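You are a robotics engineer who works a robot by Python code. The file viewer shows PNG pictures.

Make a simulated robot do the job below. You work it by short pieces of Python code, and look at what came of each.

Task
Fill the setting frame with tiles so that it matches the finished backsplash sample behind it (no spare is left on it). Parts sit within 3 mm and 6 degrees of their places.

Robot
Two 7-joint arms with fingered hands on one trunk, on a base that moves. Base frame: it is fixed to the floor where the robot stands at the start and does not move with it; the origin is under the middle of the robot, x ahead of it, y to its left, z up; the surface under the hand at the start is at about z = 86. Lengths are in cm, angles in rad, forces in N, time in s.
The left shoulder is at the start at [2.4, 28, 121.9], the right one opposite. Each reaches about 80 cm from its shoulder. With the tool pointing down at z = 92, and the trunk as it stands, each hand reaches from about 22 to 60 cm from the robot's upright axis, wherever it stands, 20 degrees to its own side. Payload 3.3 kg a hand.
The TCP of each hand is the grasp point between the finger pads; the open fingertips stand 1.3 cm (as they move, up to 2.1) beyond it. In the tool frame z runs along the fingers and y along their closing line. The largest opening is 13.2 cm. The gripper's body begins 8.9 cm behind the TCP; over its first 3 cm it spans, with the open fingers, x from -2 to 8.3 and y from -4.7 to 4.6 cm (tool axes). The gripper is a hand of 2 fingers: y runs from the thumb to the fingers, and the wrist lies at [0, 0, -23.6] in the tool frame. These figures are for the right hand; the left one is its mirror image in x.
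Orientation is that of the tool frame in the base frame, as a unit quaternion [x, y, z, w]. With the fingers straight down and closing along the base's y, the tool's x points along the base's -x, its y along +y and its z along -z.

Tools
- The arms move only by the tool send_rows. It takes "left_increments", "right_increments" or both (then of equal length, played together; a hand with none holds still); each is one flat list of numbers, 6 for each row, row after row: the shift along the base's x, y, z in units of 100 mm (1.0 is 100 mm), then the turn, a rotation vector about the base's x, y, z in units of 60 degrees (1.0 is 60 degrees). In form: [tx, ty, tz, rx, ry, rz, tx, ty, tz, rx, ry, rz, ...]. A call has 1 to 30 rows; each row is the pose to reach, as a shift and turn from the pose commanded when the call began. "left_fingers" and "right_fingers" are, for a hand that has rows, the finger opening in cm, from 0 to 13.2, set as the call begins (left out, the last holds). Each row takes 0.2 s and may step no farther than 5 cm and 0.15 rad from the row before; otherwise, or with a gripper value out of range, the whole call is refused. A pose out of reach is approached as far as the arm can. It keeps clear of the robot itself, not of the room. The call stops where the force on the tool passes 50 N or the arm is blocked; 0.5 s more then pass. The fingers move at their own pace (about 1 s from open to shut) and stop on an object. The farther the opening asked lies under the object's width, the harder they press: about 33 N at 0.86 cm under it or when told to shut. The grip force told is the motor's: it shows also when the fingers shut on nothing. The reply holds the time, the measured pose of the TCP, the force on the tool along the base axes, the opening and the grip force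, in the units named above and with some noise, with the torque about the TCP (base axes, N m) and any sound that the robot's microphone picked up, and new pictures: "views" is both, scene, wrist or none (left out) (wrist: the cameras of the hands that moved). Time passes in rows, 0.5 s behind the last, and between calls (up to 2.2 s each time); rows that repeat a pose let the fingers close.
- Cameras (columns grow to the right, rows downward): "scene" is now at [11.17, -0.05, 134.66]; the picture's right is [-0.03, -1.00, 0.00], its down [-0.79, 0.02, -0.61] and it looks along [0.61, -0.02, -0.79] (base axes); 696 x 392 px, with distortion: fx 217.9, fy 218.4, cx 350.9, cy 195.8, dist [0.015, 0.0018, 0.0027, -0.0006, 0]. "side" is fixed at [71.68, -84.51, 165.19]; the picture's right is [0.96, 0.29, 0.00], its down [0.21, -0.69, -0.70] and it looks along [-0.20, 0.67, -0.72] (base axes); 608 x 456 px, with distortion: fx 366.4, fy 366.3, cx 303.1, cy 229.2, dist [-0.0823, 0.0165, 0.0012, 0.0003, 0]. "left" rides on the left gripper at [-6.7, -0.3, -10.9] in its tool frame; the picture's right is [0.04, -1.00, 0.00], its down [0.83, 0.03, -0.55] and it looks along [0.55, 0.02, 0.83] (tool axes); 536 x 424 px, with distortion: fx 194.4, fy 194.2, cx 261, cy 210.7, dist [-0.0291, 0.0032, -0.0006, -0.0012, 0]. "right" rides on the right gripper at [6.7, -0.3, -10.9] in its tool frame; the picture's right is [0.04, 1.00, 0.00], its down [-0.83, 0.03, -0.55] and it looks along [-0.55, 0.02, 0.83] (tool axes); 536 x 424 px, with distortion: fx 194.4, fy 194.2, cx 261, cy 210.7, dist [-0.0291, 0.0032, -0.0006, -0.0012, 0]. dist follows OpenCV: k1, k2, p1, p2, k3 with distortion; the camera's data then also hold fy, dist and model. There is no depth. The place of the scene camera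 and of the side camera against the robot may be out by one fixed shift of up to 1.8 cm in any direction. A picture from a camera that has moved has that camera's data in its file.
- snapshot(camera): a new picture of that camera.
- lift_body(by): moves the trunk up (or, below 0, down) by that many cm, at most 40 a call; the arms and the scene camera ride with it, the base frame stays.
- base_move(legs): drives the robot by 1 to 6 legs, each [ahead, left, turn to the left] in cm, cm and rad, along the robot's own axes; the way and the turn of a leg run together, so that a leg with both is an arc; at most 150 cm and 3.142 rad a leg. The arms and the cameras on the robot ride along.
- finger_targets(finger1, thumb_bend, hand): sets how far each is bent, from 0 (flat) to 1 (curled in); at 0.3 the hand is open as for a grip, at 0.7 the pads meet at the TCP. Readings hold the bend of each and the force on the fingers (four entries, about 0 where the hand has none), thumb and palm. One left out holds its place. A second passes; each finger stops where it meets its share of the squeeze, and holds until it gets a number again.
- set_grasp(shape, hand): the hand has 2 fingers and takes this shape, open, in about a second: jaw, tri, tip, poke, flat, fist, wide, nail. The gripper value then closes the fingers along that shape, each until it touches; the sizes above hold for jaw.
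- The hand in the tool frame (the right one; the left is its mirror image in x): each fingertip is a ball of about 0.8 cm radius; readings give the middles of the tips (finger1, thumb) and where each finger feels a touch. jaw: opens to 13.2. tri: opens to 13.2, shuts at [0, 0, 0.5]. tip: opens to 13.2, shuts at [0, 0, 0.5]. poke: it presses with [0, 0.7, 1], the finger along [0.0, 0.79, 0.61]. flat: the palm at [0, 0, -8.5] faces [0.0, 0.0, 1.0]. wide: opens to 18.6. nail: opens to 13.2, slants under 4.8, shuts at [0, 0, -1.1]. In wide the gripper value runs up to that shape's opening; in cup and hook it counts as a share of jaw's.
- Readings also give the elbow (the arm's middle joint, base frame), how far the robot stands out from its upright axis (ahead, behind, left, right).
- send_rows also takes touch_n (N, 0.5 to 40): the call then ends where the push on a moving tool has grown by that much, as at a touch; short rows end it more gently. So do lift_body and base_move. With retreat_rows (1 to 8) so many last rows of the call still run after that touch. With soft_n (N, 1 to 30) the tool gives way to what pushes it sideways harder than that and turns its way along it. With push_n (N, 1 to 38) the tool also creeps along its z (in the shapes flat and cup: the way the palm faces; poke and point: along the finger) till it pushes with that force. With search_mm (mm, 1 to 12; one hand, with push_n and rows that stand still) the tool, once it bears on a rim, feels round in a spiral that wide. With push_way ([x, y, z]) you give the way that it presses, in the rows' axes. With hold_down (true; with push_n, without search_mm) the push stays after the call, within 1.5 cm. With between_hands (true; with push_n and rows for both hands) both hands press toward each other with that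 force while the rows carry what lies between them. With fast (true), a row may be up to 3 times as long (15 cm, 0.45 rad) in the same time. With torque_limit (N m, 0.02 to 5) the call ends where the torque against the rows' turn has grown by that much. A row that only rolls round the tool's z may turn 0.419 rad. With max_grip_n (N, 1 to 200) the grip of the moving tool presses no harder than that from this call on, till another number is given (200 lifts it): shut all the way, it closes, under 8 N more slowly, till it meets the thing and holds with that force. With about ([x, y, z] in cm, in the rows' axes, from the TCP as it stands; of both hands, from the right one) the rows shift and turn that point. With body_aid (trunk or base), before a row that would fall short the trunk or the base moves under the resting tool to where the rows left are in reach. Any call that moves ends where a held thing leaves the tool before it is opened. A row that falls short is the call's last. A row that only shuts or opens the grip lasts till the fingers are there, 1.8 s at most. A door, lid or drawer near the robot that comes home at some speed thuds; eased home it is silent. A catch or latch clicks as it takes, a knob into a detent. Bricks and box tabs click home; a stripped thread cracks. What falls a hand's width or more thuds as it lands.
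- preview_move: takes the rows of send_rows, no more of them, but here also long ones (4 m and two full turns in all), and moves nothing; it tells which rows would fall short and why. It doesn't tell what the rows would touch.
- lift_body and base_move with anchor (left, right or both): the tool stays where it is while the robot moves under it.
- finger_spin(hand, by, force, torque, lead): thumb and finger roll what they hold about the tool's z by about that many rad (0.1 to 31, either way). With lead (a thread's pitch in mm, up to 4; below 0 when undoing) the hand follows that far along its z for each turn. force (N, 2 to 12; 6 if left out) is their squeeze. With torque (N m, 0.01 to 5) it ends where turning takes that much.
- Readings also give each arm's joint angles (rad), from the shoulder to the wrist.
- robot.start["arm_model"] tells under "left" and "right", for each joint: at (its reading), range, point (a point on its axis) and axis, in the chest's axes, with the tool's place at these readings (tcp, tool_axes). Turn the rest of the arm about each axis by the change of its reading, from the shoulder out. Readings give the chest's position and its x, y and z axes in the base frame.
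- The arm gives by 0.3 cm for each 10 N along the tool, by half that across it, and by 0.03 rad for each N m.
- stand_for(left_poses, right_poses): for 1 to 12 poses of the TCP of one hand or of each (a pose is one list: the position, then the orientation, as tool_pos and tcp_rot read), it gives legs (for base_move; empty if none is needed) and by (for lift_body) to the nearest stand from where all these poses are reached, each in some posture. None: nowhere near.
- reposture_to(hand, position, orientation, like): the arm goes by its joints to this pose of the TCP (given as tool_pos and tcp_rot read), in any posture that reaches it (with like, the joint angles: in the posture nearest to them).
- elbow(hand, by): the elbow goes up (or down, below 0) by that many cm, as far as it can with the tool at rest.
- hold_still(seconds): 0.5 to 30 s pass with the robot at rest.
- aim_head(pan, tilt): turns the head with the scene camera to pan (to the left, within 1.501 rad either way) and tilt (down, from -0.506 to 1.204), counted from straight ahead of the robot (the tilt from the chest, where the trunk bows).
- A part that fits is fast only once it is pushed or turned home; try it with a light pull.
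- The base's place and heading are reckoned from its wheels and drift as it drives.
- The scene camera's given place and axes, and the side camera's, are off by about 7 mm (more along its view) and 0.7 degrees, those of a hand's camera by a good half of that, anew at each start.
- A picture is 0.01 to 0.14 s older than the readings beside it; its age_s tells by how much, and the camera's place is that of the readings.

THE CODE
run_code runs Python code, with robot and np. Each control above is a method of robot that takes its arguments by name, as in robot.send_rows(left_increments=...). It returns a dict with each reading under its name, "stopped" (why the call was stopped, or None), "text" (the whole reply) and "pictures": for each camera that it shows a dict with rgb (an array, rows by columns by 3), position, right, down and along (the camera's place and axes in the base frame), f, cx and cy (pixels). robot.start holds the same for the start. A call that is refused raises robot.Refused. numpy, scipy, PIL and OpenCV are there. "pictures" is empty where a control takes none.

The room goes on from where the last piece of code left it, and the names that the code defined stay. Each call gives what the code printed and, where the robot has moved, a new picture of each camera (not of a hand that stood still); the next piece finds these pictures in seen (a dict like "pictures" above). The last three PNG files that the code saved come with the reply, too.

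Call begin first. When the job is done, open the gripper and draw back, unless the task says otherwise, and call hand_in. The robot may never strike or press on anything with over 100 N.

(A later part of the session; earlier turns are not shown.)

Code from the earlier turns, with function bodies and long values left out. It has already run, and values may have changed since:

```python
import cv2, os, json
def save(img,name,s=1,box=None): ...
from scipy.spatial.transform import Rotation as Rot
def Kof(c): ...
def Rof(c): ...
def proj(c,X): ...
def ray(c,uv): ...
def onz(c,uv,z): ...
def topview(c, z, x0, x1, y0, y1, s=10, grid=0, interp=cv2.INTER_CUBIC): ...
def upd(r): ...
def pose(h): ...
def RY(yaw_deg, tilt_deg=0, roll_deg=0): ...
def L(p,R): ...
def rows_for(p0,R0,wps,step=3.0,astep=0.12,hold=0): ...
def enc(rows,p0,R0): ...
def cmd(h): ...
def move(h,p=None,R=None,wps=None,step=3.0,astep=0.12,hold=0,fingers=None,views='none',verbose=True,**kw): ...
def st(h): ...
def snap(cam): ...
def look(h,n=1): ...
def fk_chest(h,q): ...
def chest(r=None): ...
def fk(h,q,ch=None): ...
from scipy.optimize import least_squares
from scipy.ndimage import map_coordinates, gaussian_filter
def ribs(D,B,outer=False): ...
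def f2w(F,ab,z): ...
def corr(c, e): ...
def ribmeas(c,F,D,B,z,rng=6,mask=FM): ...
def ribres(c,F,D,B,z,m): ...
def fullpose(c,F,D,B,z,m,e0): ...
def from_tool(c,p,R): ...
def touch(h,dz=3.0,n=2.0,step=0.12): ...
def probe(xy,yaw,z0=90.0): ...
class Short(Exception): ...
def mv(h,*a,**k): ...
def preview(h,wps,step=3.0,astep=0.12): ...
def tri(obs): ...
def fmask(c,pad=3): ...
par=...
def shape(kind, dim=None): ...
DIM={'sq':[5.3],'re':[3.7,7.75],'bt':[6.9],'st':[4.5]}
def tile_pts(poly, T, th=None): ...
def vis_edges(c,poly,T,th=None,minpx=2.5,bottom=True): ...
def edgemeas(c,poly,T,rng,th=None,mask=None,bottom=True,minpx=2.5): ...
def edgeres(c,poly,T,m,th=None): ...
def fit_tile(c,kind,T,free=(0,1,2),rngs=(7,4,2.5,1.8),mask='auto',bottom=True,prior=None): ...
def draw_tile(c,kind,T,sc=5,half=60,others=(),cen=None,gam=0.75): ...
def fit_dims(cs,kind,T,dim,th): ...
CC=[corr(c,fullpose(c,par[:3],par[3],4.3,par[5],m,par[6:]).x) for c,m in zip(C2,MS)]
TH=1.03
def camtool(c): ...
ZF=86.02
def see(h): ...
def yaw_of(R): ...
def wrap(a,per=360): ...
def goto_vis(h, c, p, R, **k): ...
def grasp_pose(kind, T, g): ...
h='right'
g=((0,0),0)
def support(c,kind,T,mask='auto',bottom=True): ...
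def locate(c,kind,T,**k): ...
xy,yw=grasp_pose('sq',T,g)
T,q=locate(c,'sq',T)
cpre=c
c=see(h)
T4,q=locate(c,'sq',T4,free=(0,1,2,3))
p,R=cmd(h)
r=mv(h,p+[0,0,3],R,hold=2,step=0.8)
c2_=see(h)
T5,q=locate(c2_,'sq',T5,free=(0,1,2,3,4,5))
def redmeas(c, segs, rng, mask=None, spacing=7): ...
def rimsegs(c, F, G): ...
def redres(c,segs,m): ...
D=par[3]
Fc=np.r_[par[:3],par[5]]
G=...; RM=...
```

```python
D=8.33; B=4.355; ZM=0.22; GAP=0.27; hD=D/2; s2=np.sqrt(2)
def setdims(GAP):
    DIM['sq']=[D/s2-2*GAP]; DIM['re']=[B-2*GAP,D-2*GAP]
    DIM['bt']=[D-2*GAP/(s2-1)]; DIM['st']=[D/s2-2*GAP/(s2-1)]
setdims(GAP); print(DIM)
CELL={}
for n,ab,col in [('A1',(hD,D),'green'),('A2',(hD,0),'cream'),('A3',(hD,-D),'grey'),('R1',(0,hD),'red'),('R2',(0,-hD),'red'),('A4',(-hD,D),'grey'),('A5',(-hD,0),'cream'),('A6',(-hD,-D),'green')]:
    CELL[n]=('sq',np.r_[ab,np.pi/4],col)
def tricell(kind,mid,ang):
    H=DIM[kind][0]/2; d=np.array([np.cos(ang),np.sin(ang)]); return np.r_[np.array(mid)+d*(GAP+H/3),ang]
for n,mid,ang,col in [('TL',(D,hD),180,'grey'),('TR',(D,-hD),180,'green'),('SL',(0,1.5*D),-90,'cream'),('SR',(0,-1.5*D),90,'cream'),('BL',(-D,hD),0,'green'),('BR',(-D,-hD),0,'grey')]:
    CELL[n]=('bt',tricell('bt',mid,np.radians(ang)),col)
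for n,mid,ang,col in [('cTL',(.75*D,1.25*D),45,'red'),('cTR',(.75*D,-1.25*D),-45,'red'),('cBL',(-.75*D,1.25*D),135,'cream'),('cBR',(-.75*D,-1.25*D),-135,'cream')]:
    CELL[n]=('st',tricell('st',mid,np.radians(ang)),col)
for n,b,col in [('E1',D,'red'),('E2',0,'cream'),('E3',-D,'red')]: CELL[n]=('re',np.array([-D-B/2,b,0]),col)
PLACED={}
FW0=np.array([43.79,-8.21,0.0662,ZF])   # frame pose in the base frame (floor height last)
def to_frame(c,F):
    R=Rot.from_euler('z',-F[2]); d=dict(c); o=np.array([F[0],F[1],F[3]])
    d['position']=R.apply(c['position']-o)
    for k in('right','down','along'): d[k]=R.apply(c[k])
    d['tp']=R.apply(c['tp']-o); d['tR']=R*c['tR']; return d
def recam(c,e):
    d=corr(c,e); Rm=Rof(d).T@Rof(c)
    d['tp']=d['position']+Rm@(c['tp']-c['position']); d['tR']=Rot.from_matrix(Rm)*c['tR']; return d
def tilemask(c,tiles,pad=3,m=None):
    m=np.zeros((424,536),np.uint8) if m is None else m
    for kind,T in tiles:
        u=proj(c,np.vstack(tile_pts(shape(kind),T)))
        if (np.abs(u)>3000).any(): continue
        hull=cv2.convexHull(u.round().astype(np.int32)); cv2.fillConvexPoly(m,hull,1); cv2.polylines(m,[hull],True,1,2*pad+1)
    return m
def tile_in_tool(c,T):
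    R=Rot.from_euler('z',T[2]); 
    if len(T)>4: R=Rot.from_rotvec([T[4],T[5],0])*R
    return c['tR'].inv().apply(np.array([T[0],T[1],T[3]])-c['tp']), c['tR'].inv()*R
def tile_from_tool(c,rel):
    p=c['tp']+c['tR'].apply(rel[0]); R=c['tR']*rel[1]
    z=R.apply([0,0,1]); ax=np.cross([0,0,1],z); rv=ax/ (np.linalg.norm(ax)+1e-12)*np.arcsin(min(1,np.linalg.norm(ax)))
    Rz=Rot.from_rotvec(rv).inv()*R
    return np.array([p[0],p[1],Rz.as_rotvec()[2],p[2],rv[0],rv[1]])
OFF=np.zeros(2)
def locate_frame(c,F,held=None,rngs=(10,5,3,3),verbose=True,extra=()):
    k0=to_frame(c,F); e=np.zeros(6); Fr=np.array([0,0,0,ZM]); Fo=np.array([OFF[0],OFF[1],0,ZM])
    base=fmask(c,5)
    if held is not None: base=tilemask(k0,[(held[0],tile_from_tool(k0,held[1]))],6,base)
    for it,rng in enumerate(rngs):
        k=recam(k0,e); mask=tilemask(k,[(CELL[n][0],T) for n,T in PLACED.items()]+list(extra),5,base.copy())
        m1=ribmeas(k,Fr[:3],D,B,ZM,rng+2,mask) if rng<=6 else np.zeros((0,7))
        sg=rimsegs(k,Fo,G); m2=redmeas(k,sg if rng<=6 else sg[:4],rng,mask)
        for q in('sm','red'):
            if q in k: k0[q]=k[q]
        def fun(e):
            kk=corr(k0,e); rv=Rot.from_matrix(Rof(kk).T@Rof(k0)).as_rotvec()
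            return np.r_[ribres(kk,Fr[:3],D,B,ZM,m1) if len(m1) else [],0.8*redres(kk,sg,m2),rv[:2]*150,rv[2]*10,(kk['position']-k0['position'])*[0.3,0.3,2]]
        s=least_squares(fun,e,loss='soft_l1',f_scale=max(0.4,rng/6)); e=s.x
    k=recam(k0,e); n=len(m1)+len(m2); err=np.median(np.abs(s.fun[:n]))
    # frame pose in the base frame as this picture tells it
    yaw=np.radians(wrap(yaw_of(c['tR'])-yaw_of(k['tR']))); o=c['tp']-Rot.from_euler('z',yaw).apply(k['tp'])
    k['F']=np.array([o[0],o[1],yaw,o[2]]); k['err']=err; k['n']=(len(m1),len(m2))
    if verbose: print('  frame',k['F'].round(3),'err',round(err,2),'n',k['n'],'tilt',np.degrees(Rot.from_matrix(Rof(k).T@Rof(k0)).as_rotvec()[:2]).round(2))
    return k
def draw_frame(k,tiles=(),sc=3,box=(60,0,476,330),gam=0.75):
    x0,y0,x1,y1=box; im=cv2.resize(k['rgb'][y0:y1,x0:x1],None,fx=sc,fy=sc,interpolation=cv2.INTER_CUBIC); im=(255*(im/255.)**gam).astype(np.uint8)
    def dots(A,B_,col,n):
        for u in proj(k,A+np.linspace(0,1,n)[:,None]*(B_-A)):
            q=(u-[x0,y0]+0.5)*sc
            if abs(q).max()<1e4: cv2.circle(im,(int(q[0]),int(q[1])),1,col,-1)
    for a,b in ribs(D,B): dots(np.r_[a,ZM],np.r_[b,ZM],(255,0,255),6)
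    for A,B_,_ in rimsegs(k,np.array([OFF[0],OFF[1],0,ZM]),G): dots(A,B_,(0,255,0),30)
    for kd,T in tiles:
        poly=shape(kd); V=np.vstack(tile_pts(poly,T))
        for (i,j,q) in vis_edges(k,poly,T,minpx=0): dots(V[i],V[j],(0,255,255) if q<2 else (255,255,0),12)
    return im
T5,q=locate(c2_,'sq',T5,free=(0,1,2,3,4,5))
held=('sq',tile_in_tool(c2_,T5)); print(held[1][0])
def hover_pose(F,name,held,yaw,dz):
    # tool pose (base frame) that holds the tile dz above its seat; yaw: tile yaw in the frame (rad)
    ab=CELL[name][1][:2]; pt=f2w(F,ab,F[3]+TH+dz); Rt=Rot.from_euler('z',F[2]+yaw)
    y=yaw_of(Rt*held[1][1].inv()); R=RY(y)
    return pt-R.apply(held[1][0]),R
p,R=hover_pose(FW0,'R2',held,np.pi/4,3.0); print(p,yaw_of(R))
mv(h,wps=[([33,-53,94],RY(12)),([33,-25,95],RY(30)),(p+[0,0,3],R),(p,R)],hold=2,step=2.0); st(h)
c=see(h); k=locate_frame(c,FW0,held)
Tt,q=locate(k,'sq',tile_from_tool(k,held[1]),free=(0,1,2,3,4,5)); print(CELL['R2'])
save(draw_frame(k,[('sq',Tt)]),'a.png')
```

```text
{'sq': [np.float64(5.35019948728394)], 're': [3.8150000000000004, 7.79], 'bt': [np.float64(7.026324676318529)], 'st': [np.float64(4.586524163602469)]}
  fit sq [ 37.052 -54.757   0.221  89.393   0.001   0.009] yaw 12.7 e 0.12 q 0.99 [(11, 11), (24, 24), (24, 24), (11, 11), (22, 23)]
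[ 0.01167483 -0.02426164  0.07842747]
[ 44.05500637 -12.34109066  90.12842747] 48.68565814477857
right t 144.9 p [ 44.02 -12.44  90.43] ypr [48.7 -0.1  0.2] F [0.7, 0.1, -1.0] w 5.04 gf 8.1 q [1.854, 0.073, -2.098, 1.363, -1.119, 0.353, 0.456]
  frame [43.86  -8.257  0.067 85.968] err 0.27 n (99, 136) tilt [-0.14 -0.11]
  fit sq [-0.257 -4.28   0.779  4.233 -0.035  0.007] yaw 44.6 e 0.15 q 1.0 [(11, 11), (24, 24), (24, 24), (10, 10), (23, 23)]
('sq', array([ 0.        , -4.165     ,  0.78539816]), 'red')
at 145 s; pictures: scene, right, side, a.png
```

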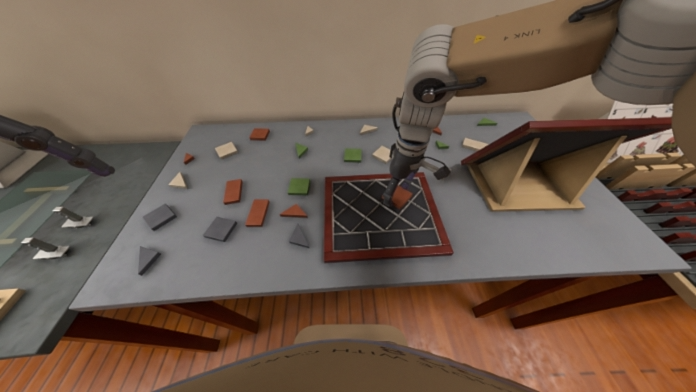

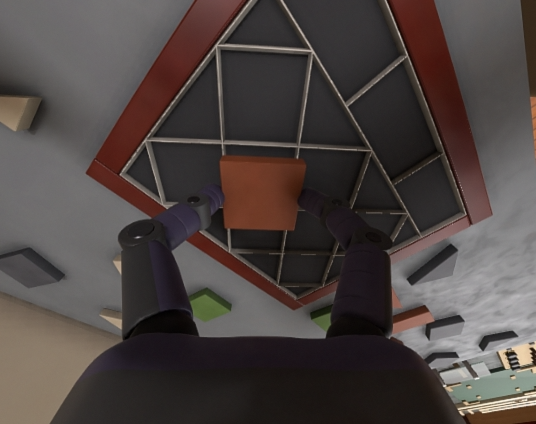

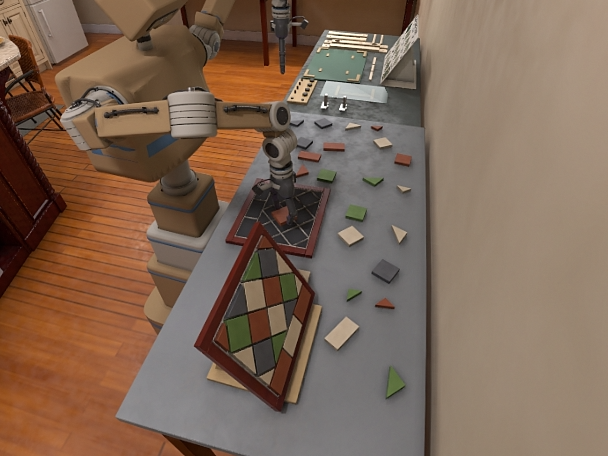

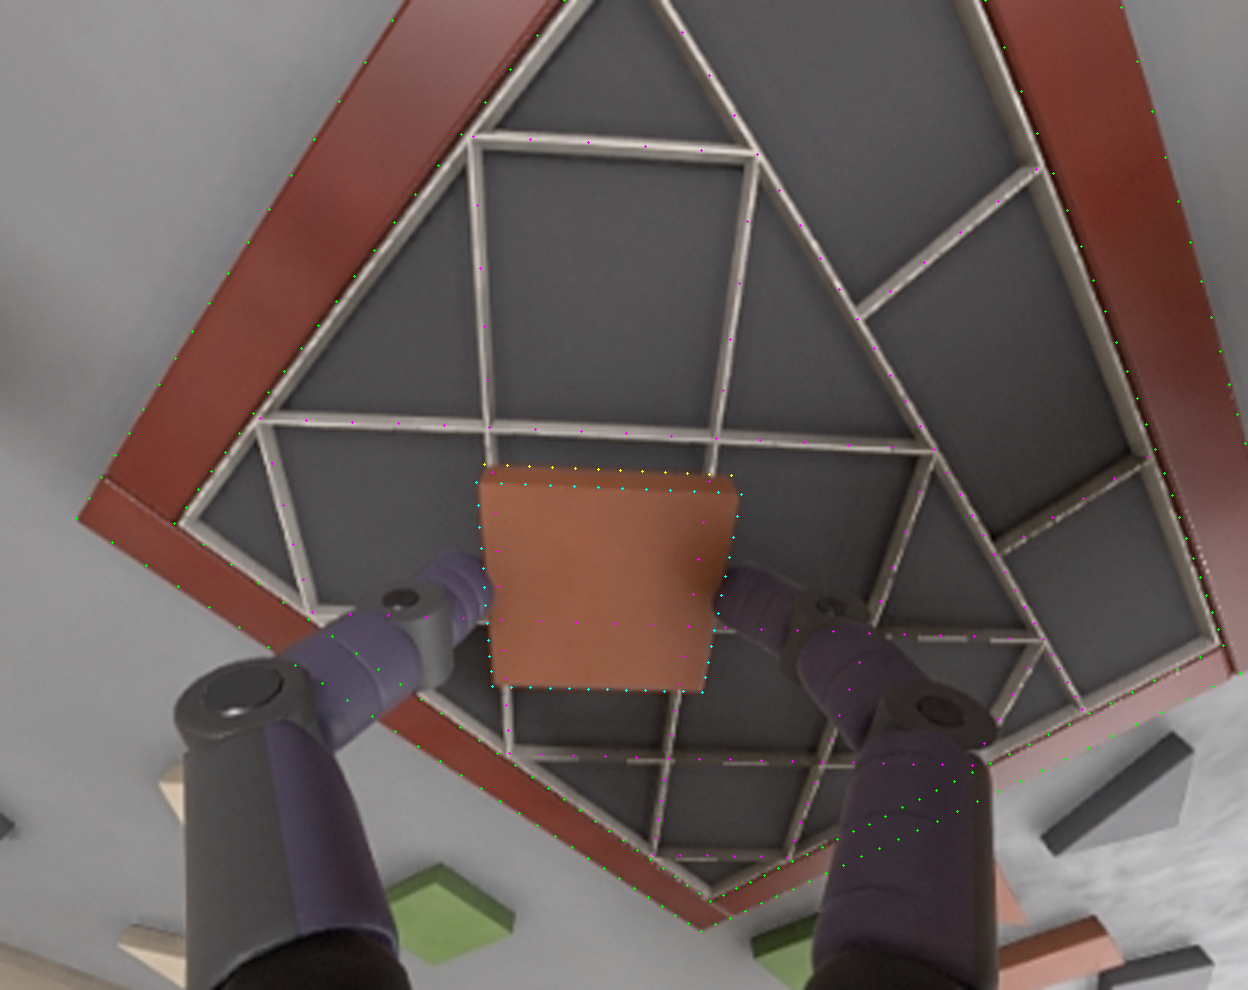

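```python
FW0=k['F']
T4,q=locate(c2_,'sq',T5[:4],free=(0,1,2,3)); held=('sq',tile_in_tool(c2_,T4)); print(held[1][0])
def held_in_frame(h,F,held,verbose=True):
    c=see(h); k=locate_frame(c,F,held,rngs=(6,4,3),verbose=verbose)
    T0=tile_from_tool(k,held[1])
    return k,T0
def nudge_cmd(h,k,dxy,dyaw,dz=0,about=None,**kw):
    # shift (frame axes) and turn about the vertical through point 'about' (frame coords)
    p0,R0=cmd(h); Rz=Rot.from_euler('z',dyaw); d=np.r_[dxy,dz]
    if about is not None:
        r=k['tp']-np.r_[about,k['tp'][2]]; d=d+Rz.apply(r)-r
    return mv(h,p0+Rot.from_euler('z',k['F'][2]).apply(d),Rz*R0,**kw)
tgt=np.r_[CELL['R2'][1][:2],np.pi/4]
for it in range(3):
    k,Tt=held_in_frame(h,FW0,held); FW0=k['F']
    T3,q=locate(k,'sq',Tt)
    err=tgt-Tt[:3]; print('err',err.round(3),'z bottom',round(Tt[3]-TH,2),Tt.round(3))
    if it and np.hypot(*err[:2])<0.05: break
    nudge_cmd(h,k,err[:2],err[2],(1.0+TH)-Tt[3],about=Tt[:2],hold=2,step=1.0)
save(draw_frame(k,[('sq',Tt)],6,(160,90,370,280)),'a.png')
```

```text
fit sq [ 37.063 -54.751   0.22   89.366] yaw 12.6 e 0.14 q 1.0 [(11, 11), (24, 24), (24, 24), (11, 11), (23, 23)]
[-0.00045149 -0.02072105  0.10541258]
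  frame [43.861 -8.256  0.067 85.969] err 0.26 n (99, 136) tilt [-0.14 -0.12]
  fit sq [-0.195 -4.226  0.787  4.045 -0.004 -0.003] yaw 45.1 e 0.34 q 0.93 [(8, 10), (24, 24), (20, 24), (11, 11), (23, 23)]
err [0.21  0.06  0.003] z bottom 3.01 [-0.21  -4.225  0.782  4.045 -0.004 -0.003]
  frame [43.845 -8.361  0.065 86.056] err 0.33 n (99, 130) tilt [-0.26 -0.07]
  fit sq [ 0.095 -4.13   0.782  1.906 -0.005 -0.001] yaw 44.8 e 0.36 q 0.88 [(10, 11), (24, 24), (15, 24), (10, 11), (23, 23)]
err [-0.086 -0.024  0.003] z bottom 0.88 [ 0.086 -4.141  0.782  1.906 -0.005 -0.001]
  frame [43.914 -8.221  0.065 86.002] err 0.3 n (97, 133) tilt [-0.08  0.04]
  fit sq [ 0.033 -4.257  0.794  1.958 -0.005 -0.001] yaw 45.5 e 0.36 q 0.85 [(7, 11), (24, 24), (14, 24), (11, 11), (23, 23)]
err [-0.008  0.089 -0.006] z bottom 0.93 [ 0.008 -4.254  0.791  1.958 -0.005 -0.001]
at 147 s; pictures: scene, right, side, a.png
```

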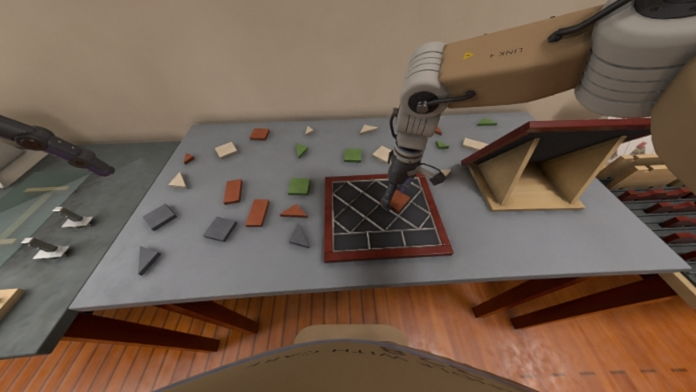

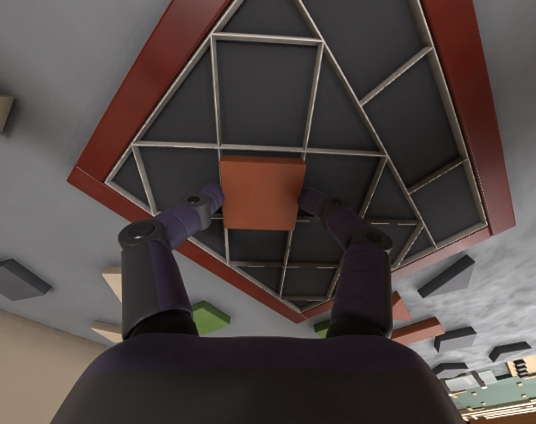

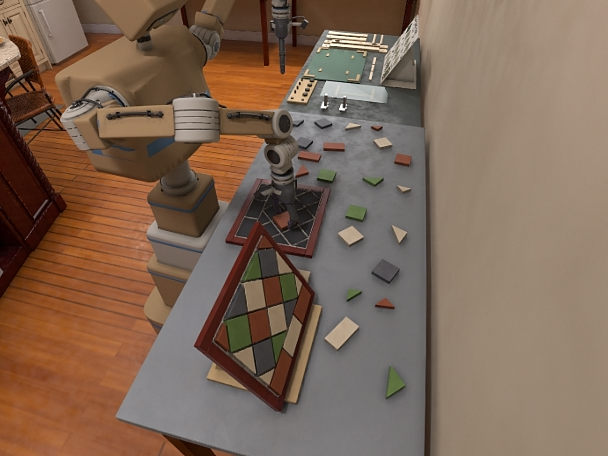

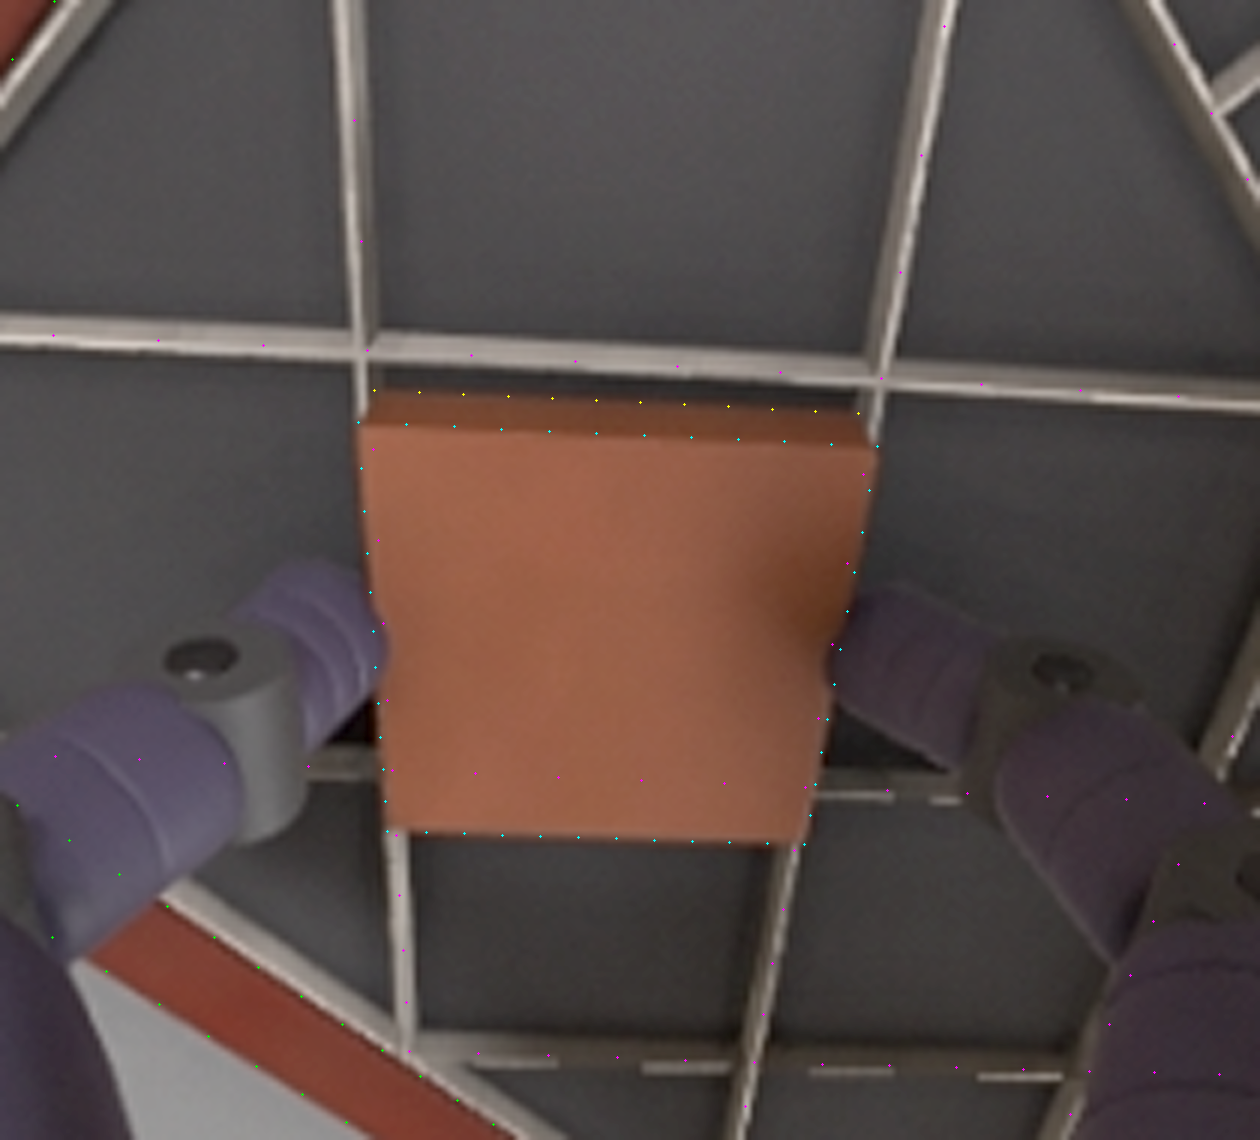

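```python
p0,R0=cmd(h)
r=move(h,p0+[0,0.06,-1.2],R0,step=0.07,touch_n=1.5,verbose=False); print(r['stopped']); st(h); print(r['right_finger forces'])
k,Tt=held_in_frame(h,FW0,held); T3,q=locate(k,'sq',Tt,free=(0,1,2,3))
print('err',(tgt-Tt[:3]).round(3),'z bottom',round(Tt[3]-TH,2))
save(draw_frame(k,[('sq',Tt)],6,(160,90,370,280)),'a.png')
```

```text
stopped in row 11 (right hand): the force on the tool changed by as much as was asked; the commanded pose now lies on the row's line, as far along as the tool got
right t 150.1 p [ 44.26 -12.32  87.8 ] ypr [48.7 -0.1  0. ] F [-0.3, 0.6, 0.3] w 5.04 gf 8.3 q [1.794, 0.052, -2.119, 1.316, -1.093, 0.325, 0.438]
[7.6, 0.0, 0.0, 0.0, 7.5, 0.0]
  frame [43.727 -8.339  0.068 85.945] err 0.31 n (97, 132) tilt [-0.11 -0.13]
  fit sq [-0.082 -4.158  0.782  1.647 -0.005 -0.   ] yaw 44.8 e 0.29 q 0.98 [(11, 11), (23, 24), (24, 24), (10, 11), (23, 23)]
err [ 0.054 -0.058  0.003] z bottom 0.5
at 150 s; pictures: scene, right, side, a.png
```

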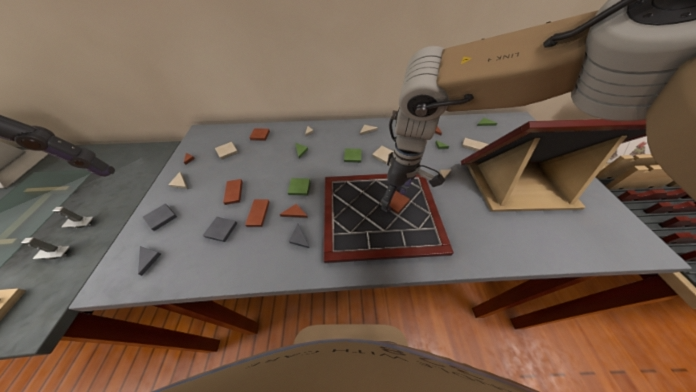

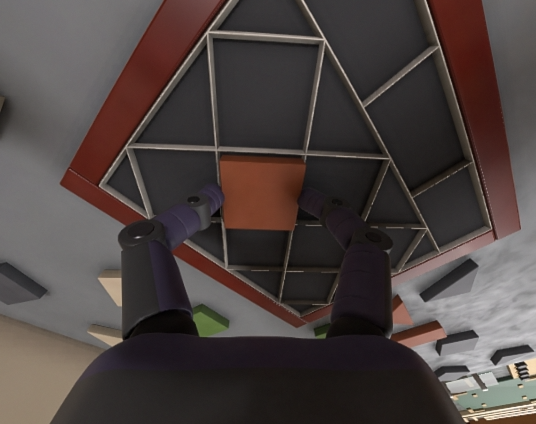

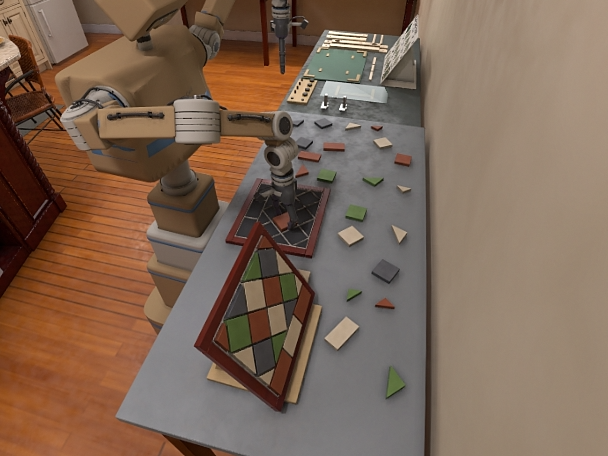

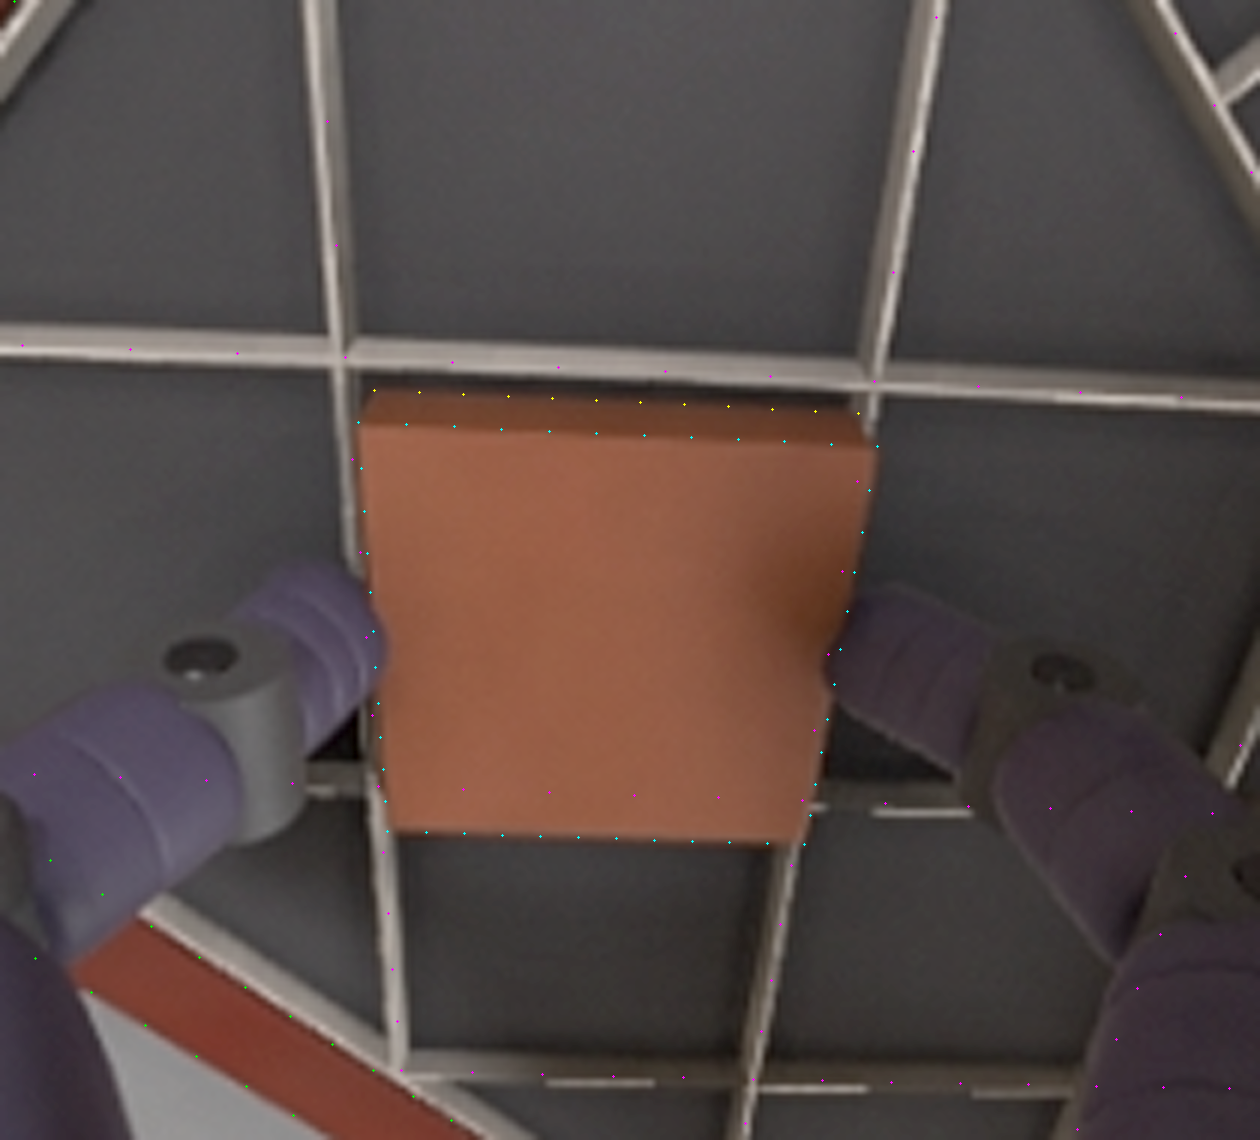

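```python
r=mv(h,hold=2,fingers=6.0); st(h)
c=see(h); k=locate_frame(c,FW0,None,rngs=(6,4,3),extra=[('sq',np.r_[tgt,TH])]); Ta,q=locate(k,'sq',np.r_[tgt,TH],free=(0,1,2,3)); ka=k
p0,R0=cmd(h); mv(h,p0+[0,0,2],R0,step=1.0); 
mv(h,[48,-12.5,91],RY(0,15),hold=2,fingers=9)
c=see(h); k=locate_frame(c,FW0,None,extra=[('sq',np.r_[tgt,TH])]); Tb,q=locate(k,'sq',np.r_[tgt,TH],free=(0,1,2,3)); Tb,q=locate(k,'sq',np.r_[tgt,TH])
save(np.hstack([draw_tile(ka,'sq',Ta,6,65),draw_tile(k,'sq',Tb,6,65)]),'a.png')
```

```text
right t 151.4 p [ 44.29 -12.31  87.77] ypr [48.7 -0.1  0. ] F [0.1, 0.0, 0.0] w 6.01 gf 0.0 q [1.794, 0.052, -2.119, 1.314, -1.091, 0.325, 0.438]
  frame [43.719 -8.338  0.068 85.951] err 0.3 n (100, 132) tilt [-0.12 -0.15]
  fit sq [-0.175 -4.314  0.789  1.53 ] yaw 45.2 e 0.21 q 0.97 [(20, 20), (21, 24), (24, 24), (19, 19), (23, 23)]
  ! right stopped: None err [-1.15  0.14 -0.47] 0.268
Traceback (most recent call last):
  File "code31", line 5, in <module>
    mv(h,[48,-12.5,91],RY(0,15),hold=2,fingers=9)
    ~~^^^^^^^^^^^^^^^^^^^^^^^^^^^^^^^^^^^^^^^^^^^
  File "code14", line 6, in mv
    if h not in CMD: raise Short(r['text'][:600])
                     ^^^^^^^^^^^^^^^^^^^^^^^^^^^^
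Short: time: 154.5
left_tool_pos: [27.55, 37.99, 113.82]
left_tcp_rot: [-0.163, 0.987, 0.0, -0.003]
left_force: [0.0, -0.2, 0.8]
left_ft_torque: [-0.02, 0.0, 0.01]
left_gripper_width: 13.21
left_finger_force: 0.1
left_shape: jaw
left_bend: [0.3, 0.3]
left_finger forces: [0.0, 0.0, 0.0, 0.1, 0.0, 0.0]
left_fingertips: [[-0.09, 7.48, 0.53], [0.0, -7.5, 0.5]]
left_joint angles: [2.985, 0.82, -2.45, 2.1, -1.484, 0.836, -1.909]
left_elbow: [8.46, 48.34, 141.63]
right_tool_pos: [46.85, -12.36, 90.53]
right_tcp_rot: [-0.128, 0.988, 0.001, -0.092]
right_force: [-0.6, -0.4, -0.3]
right_ft_torque: [-0.01, -0.0
at 154 s; pictures: scene, right, side
```

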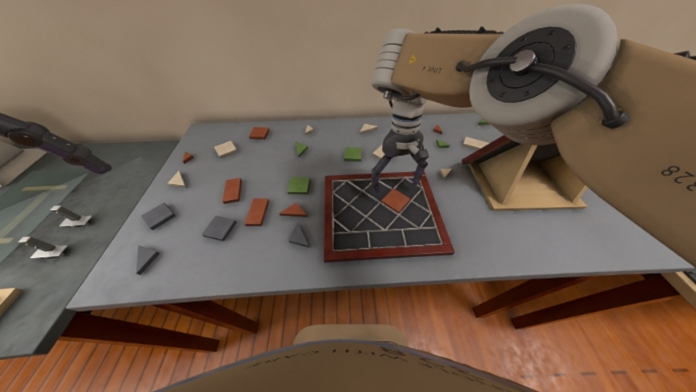

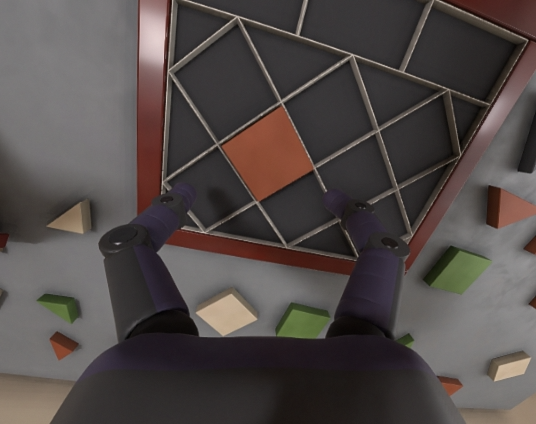

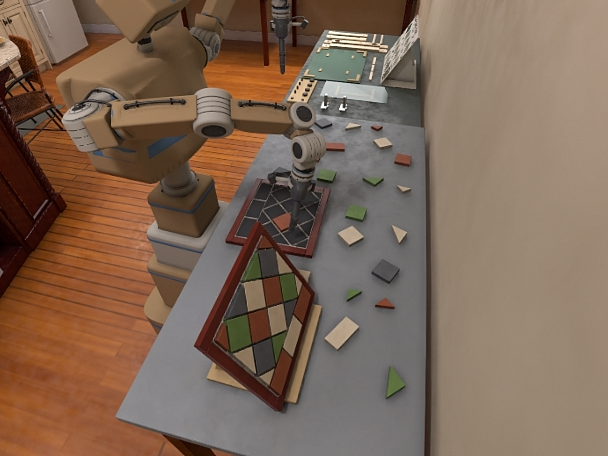

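```python
c=see(h); k=locate_frame(c,FW0,None,extra=[('sq',np.r_[tgt,TH])]); Tb,q=locate(k,'sq',np.r_[tgt,TH],free=(0,1,2,3)); Tb,q=locate(k,'sq',np.r_[tgt,TH])
Tc,q=locate(k,'sq',np.r_[tgt,TH,0,0],free=range(6))
Tc,q=locate(ka,'sq',np.r_[tgt,TH,0,0],free=range(6),bottom=False)
save(np.hstack([draw_tile(ka,'sq',Ta,6,65),draw_tile(k,'sq',Tb,6,65)]),'a.png')
save(np.hstack([topview(ka,TH,-5,5,-9,1,70,1),topview(k,TH,-5,5,-9,1,70,1)]),'b.png')
```

```text
frame [43.72  -8.288  0.068 85.979] err 0.27 n (110, 105) tilt [-0.16 -0.01]
  fit sq [-0.064 -4.256  0.787  1.721] yaw 45.1 e 0.31 q 0.99 [(24, 24), (23, 24), (22, 22), (22, 22)]
  fit sq [-0.058 -4.107  0.787  1.03 ] yaw 45.1 e 0.12 q 0.53 [(23, 23), (24, 24), (0, 21), (0, 21)]
  fit sq [-0.059 -4.29   0.791  1.712  0.091  0.009] yaw 45.3 e 0.16 q 1.0 [(24, 24), (24, 24), (22, 22), (22, 22)]
  fit sq [-0.132 -4.298  0.797  1.482  0.013  0.023] yaw 45.6 e 0.16 q 0.97 [(21, 21), (24, 24), (21, 24), (19, 19), (23, 23)]
at 154 s; pictures: a.png, b.png
```

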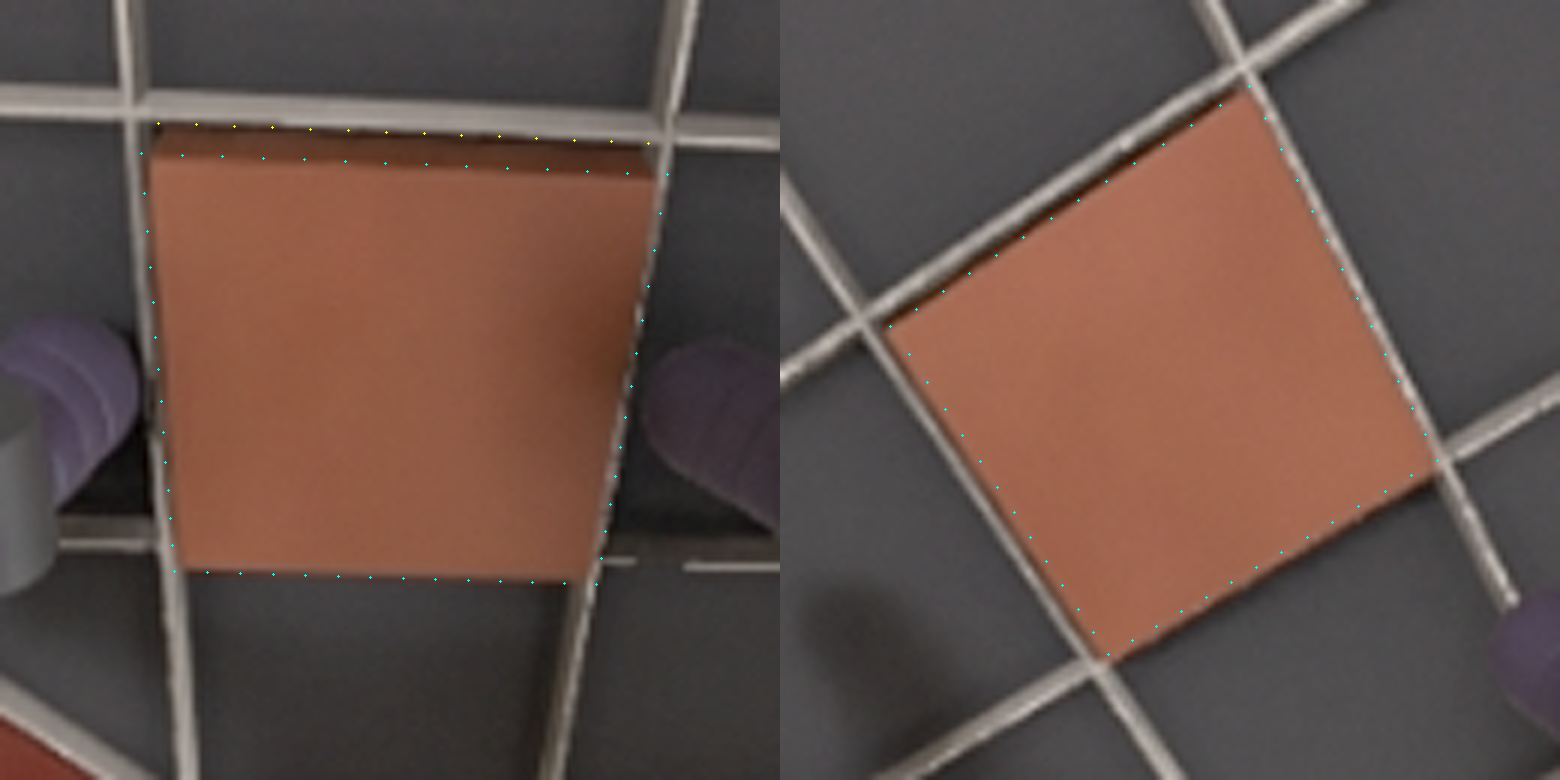

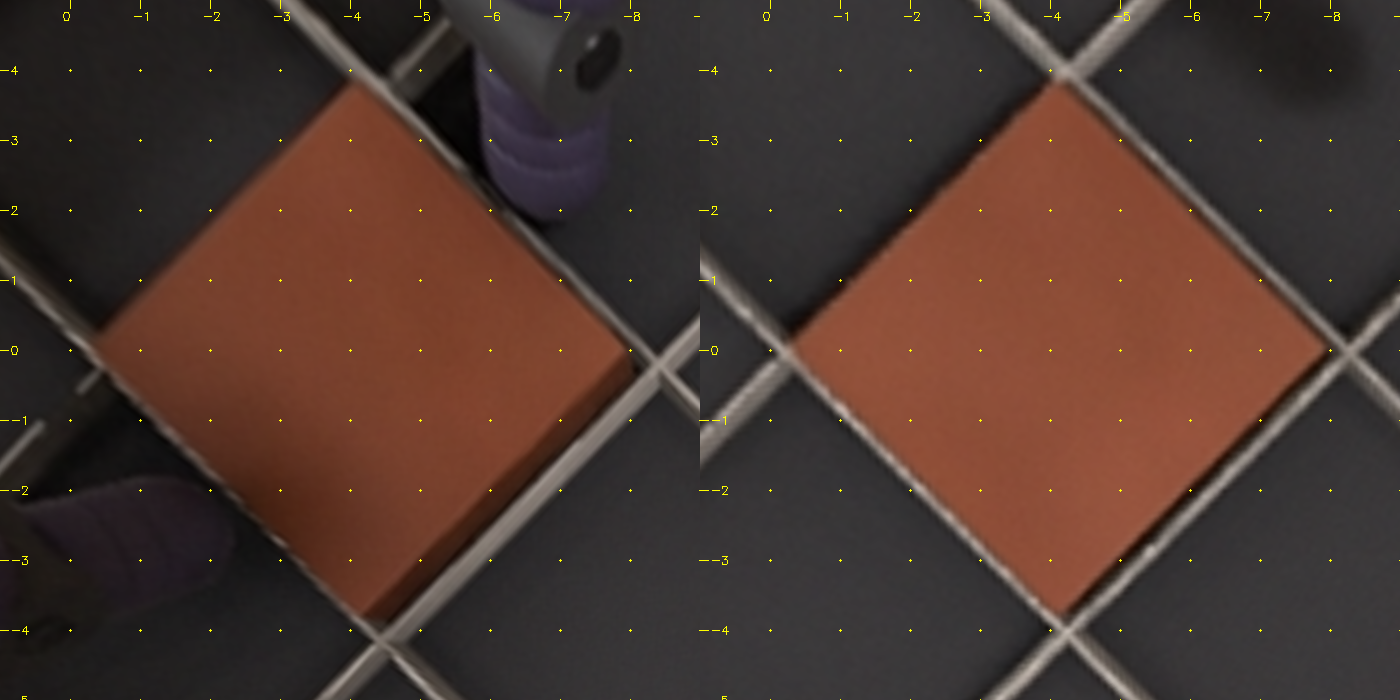

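```python
def topmeas(c,poly,T,rng,mask=None):
    img=c.get('sm')
    if img is None: img=c['sm']=gaussian_filter(np.sqrt(c['rgb'].astype(float)*255),(0.5,0.5,0))
    V=tile_pts(poly,T)[0]; out=[]; cen=proj(c,V.mean(0))[0]; N=len(poly); tot=[]
    for i in range(N):
        j=(i+1)%N; u=proj(c,V[[i,j]]); ns=int(np.clip(np.linalg.norm(u[1]-u[0])/3,3,24)); cnt=0
        mg=0.12 if N==4 else 0.2
        for t in np.linspace(mg,1-mg,ns):
            uv=proj(c,[V[i]+(V[j]-V[i])*t,V[i]+(V[j]-V[i])*(t+.01)]); u=uv[0]
            if not(6<u[0]<530 and 6<u[1]<418) or (mask is not None and mask[int(u[1]),int(u[0])]): continue
            cnt+=1
            d=uv[1]-uv[0]; d/=np.linalg.norm(d); n=np.array([-d[1],d[0]]); n*=np.sign(n@(u-cen))
            s=np.arange(-rng-1,rng+1.01,0.25)
            pr=np.stack([np.mean([map_coordinates(img[...,ch],[u[1]+s*n[1]+o*d[1],u[0]+s*n[0]+o*d[0]],order=1,mode='nearest') for o in(-1.5,-.5,.5,1.5)],0) for ch in range(3)],1)
            g=pr[4:]-pr[:-4]; lum=g.mean(1,keepdims=True); g=np.sqrt(lum[:,0]**2+6*((g-lum)**2).sum(1)); sg=s[2:-2]
            thr=max(3.0,0.22*g.max())
            pk=[a for a in range(1,len(g)-1) if g[a]>=g[a-1] and g[a]>=g[a+1] and g[a]>thr]
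            if not pk: continue
            a=pk[0]; lo,hi=max(0,a-3),min(len(g),a+4); w=np.clip(g[lo:hi]-0.7*g[a],0,None)
            out.append((i,j,t,*(u+n*(w*sg[lo:hi]).sum()/w.sum()),*n,0,g[a]))
        tot.append(cnt)
    return np.array(out).reshape(-1,9),tot
def fit_top(c,kind,T,free=(0,1,2),rngs=(5,3.5,2.5),mask='auto',verbose=True,prior=0.3):
    poly=shape(kind); T=np.array(T,float); free=list(free); T0=T.copy()
    if isinstance(mask,str): mask=fmask(c)
    for rng in rngs:
        m,tot=topmeas(c,poly,T,rng,mask)
        if len(m)<6: return T,0
        def fun(x):
            U=T.copy(); U[free]=x; return np.r_[edgeres(c,poly,U,m),(U-T0)[free]*prior]
        s=least_squares(fun,T[free],loss='soft_l1' if rng>3 else 'cauchy',f_scale=0.6); T[free]=s.x
    res=s.fun[:len(m)]; out=[(int(((np.abs(res)<0.9)&(m[:,0]==i)).sum()),tot[i]) for i in range(len(poly))]
    q=sum(a for a,b in out)/max(1,sum(tot))
    if verbose: print('  top',kind,T.round(3),'yaw',round(np.degrees(T[2]),1),'e',np.median(np.abs(res)).round(2),'bias',np.mean(np.clip(res,-1,1)).round(2),'q',round(q,2),out)
    return T,q
for kk in (ka,k):
    fit_top(kk,'sq',np.r_[tgt,TH]); fit_top(kk,'sq',np.r_[tgt,TH],free=(0,1,2,3)); fit_top(kk,'sq',np.r_[tgt,TH,0,0],free=range(6))
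x=np.r_[tgt,TH,5.35]
for rng in(4,2.5):
    ms=[topmeas(kk,shape('sq',x[4:]),x[:4],rng,fmask(kk))[0] for kk in(ka,k)]
    s=least_squares(lambda x:np.concatenate([edgeres(kk,shape('sq',x[4:]),x[:4],m) for kk,m in zip((ka,k),ms)]),x,loss='cauchy',f_scale=.5); x=s.x; print(x.round(3),np.median(np.abs(s.fun)))
print(cpre['tp']); fit_top(cpre,'sq',[37,-55.07,0.22,86.3],free=(0,1,2,3))
```

```text
top sq [ 0.027 -4.209  0.783  1.03 ] yaw 44.9 e 1.12 bias -0.6 q 0.48 [(0, 22), (21, 24), (22, 22), (0, 22)]
  top sq [-0.072 -4.271  0.78   1.36 ] yaw 44.7 e 0.17 bias 0.02 q 0.97 [(22, 22), (21, 24), (19, 19), (23, 23)]
  top sq [-0.068 -4.264  0.781  1.341  0.004 -0.007] yaw 44.8 e 0.14 bias 0.03 q 0.97 [(22, 22), (21, 24), (19, 19), (23, 23)]
  top sq [-0.047 -4.112  0.786  1.03 ] yaw 45.0 e 0.22 bias -0.55 q 0.52 [(23, 23), (23, 23), (0, 21), (0, 21)]
  top sq [ 0.007 -4.179  0.786  1.562] yaw 45.0 e 0.11 bias 0.0 q 1.0 [(23, 23), (24, 24), (22, 22), (21, 21)]
  top sq [ 0.009 -4.175  0.786  1.592 -0.02   0.015] yaw 45.1 e 0.06 bias -0.0 q 1.0 [(23, 23), (24, 24), (22, 22), (21, 21)]
[ 0.074 -4.113  0.784  0.975  5.541] 0.14065597598907104
[ 0.074 -4.115  0.785  0.982  5.541] 0.1380727097434017
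[ 37.0483003  -54.97484832  86.29944519]
  top sq [ 37.07  -55.062   0.218  86.255] yaw 12.5 e 0.11 bias 0.01 q 1.0 [(22, 22), (24, 24), (22, 22), (23, 23)]
at 154 s; pictures: none, as the robot has not moved
```

```python
DIM['sq']=[5.5]; TH=1.0
PLACED['R2']=np.r_[tgt,TH]
KS=[ka,k]
for p,yw in [([44,-12.5,90],48),([42,-10,90],138),([42,-14,90],228),([42,-12,92],135),([42,-12,92],40),([44,-13,90],-42)]:
    mv(h,p,RY(yw),hold=2,fingers=9)
    if p[2]<91:
        c=see(h); KS.append(locate_frame(c,FW0,None,rngs=(6,4,3)))
x=np.r_[tgt,TH,5.5]
for rng in(4,2.5):
    ms=[topmeas(kk,shape('sq',x[4:]),x[:4],rng,fmask(kk))[0] for kk in KS]
    s=least_squares(lambda x:np.concatenate([edgeres(kk,shape('sq',x[4:]),x[:4],m) for kk,m in zip(KS,ms)]),x,loss='cauchy',f_scale=.5); x=s.x; print(x.round(3),np.median(np.abs(s.fun)))
DIM['sq']=[x[4]]
for kk in KS: fit_top(kk,'sq',x[:4]); 
save(np.vstack([np.hstack([draw_tile(kk,'sq',x[:4],4,60) for kk in KS[i:i+3]]) for i in (0,3)]),'a.png')
```

```text
frame [43.82  -8.297  0.065 86.017] err 0.27 n (105, 138) tilt [-0.19 -0.1 ]
  frame [43.872 -8.192  0.066 86.129] err 0.36 n (109, 144) tilt [ 0.11 -0.04]
  frame [43.72  -8.207  0.067 86.123] err 0.24 n (97, 109) tilt [0.1  0.11]
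  frame [43.804 -8.239  0.066 86.136] err 0.21 n (98, 128) tilt [0.07 0.01]
[ 0.042 -4.132  0.786  1.071  5.509] 0.25266224493716755
[ 0.043 -4.132  0.785  1.075  5.507] 0.2362299357847264
  top sq [ 0.04  -4.152  0.783  1.075] yaw 44.8 e 0.19 bias 0.17 q 0.97 [(22, 22), (21, 24), (19, 19), (23, 23)]
  top sq [ 0.063 -4.127  0.786  1.075] yaw 45.1 e 0.12 bias -0.07 q 1.0 [(23, 23), (24, 24), (22, 22), (21, 21)]
  top sq [ 0.054 -4.139  0.786  1.075] yaw 45.0 e 0.12 bias 0.09 q 1.0 [(20, 20), (24, 24), (20, 20), (20, 20)]
  top sq [ 0.036 -4.116  0.782  1.075] yaw 44.8 e 0.27 bias -0.14 q 1.0 [(23, 23), (24, 24), (24, 24), (24, 24)]
  top sq [ 0.043 -4.118  0.785  1.075] yaw 45.0 e 0.16 bias -0.15 q 1.0 [(24, 24), (22, 22), (24, 24), (24, 24)]
  top sq [ 0.006 -4.221  0.783  1.075] yaw 44.9 e 0.36 bias 0.22 q 0.93 [(23, 24), (19, 21), (20, 20), (18, 21)]
at 173 s; pictures: scene, right, side, a.png
```

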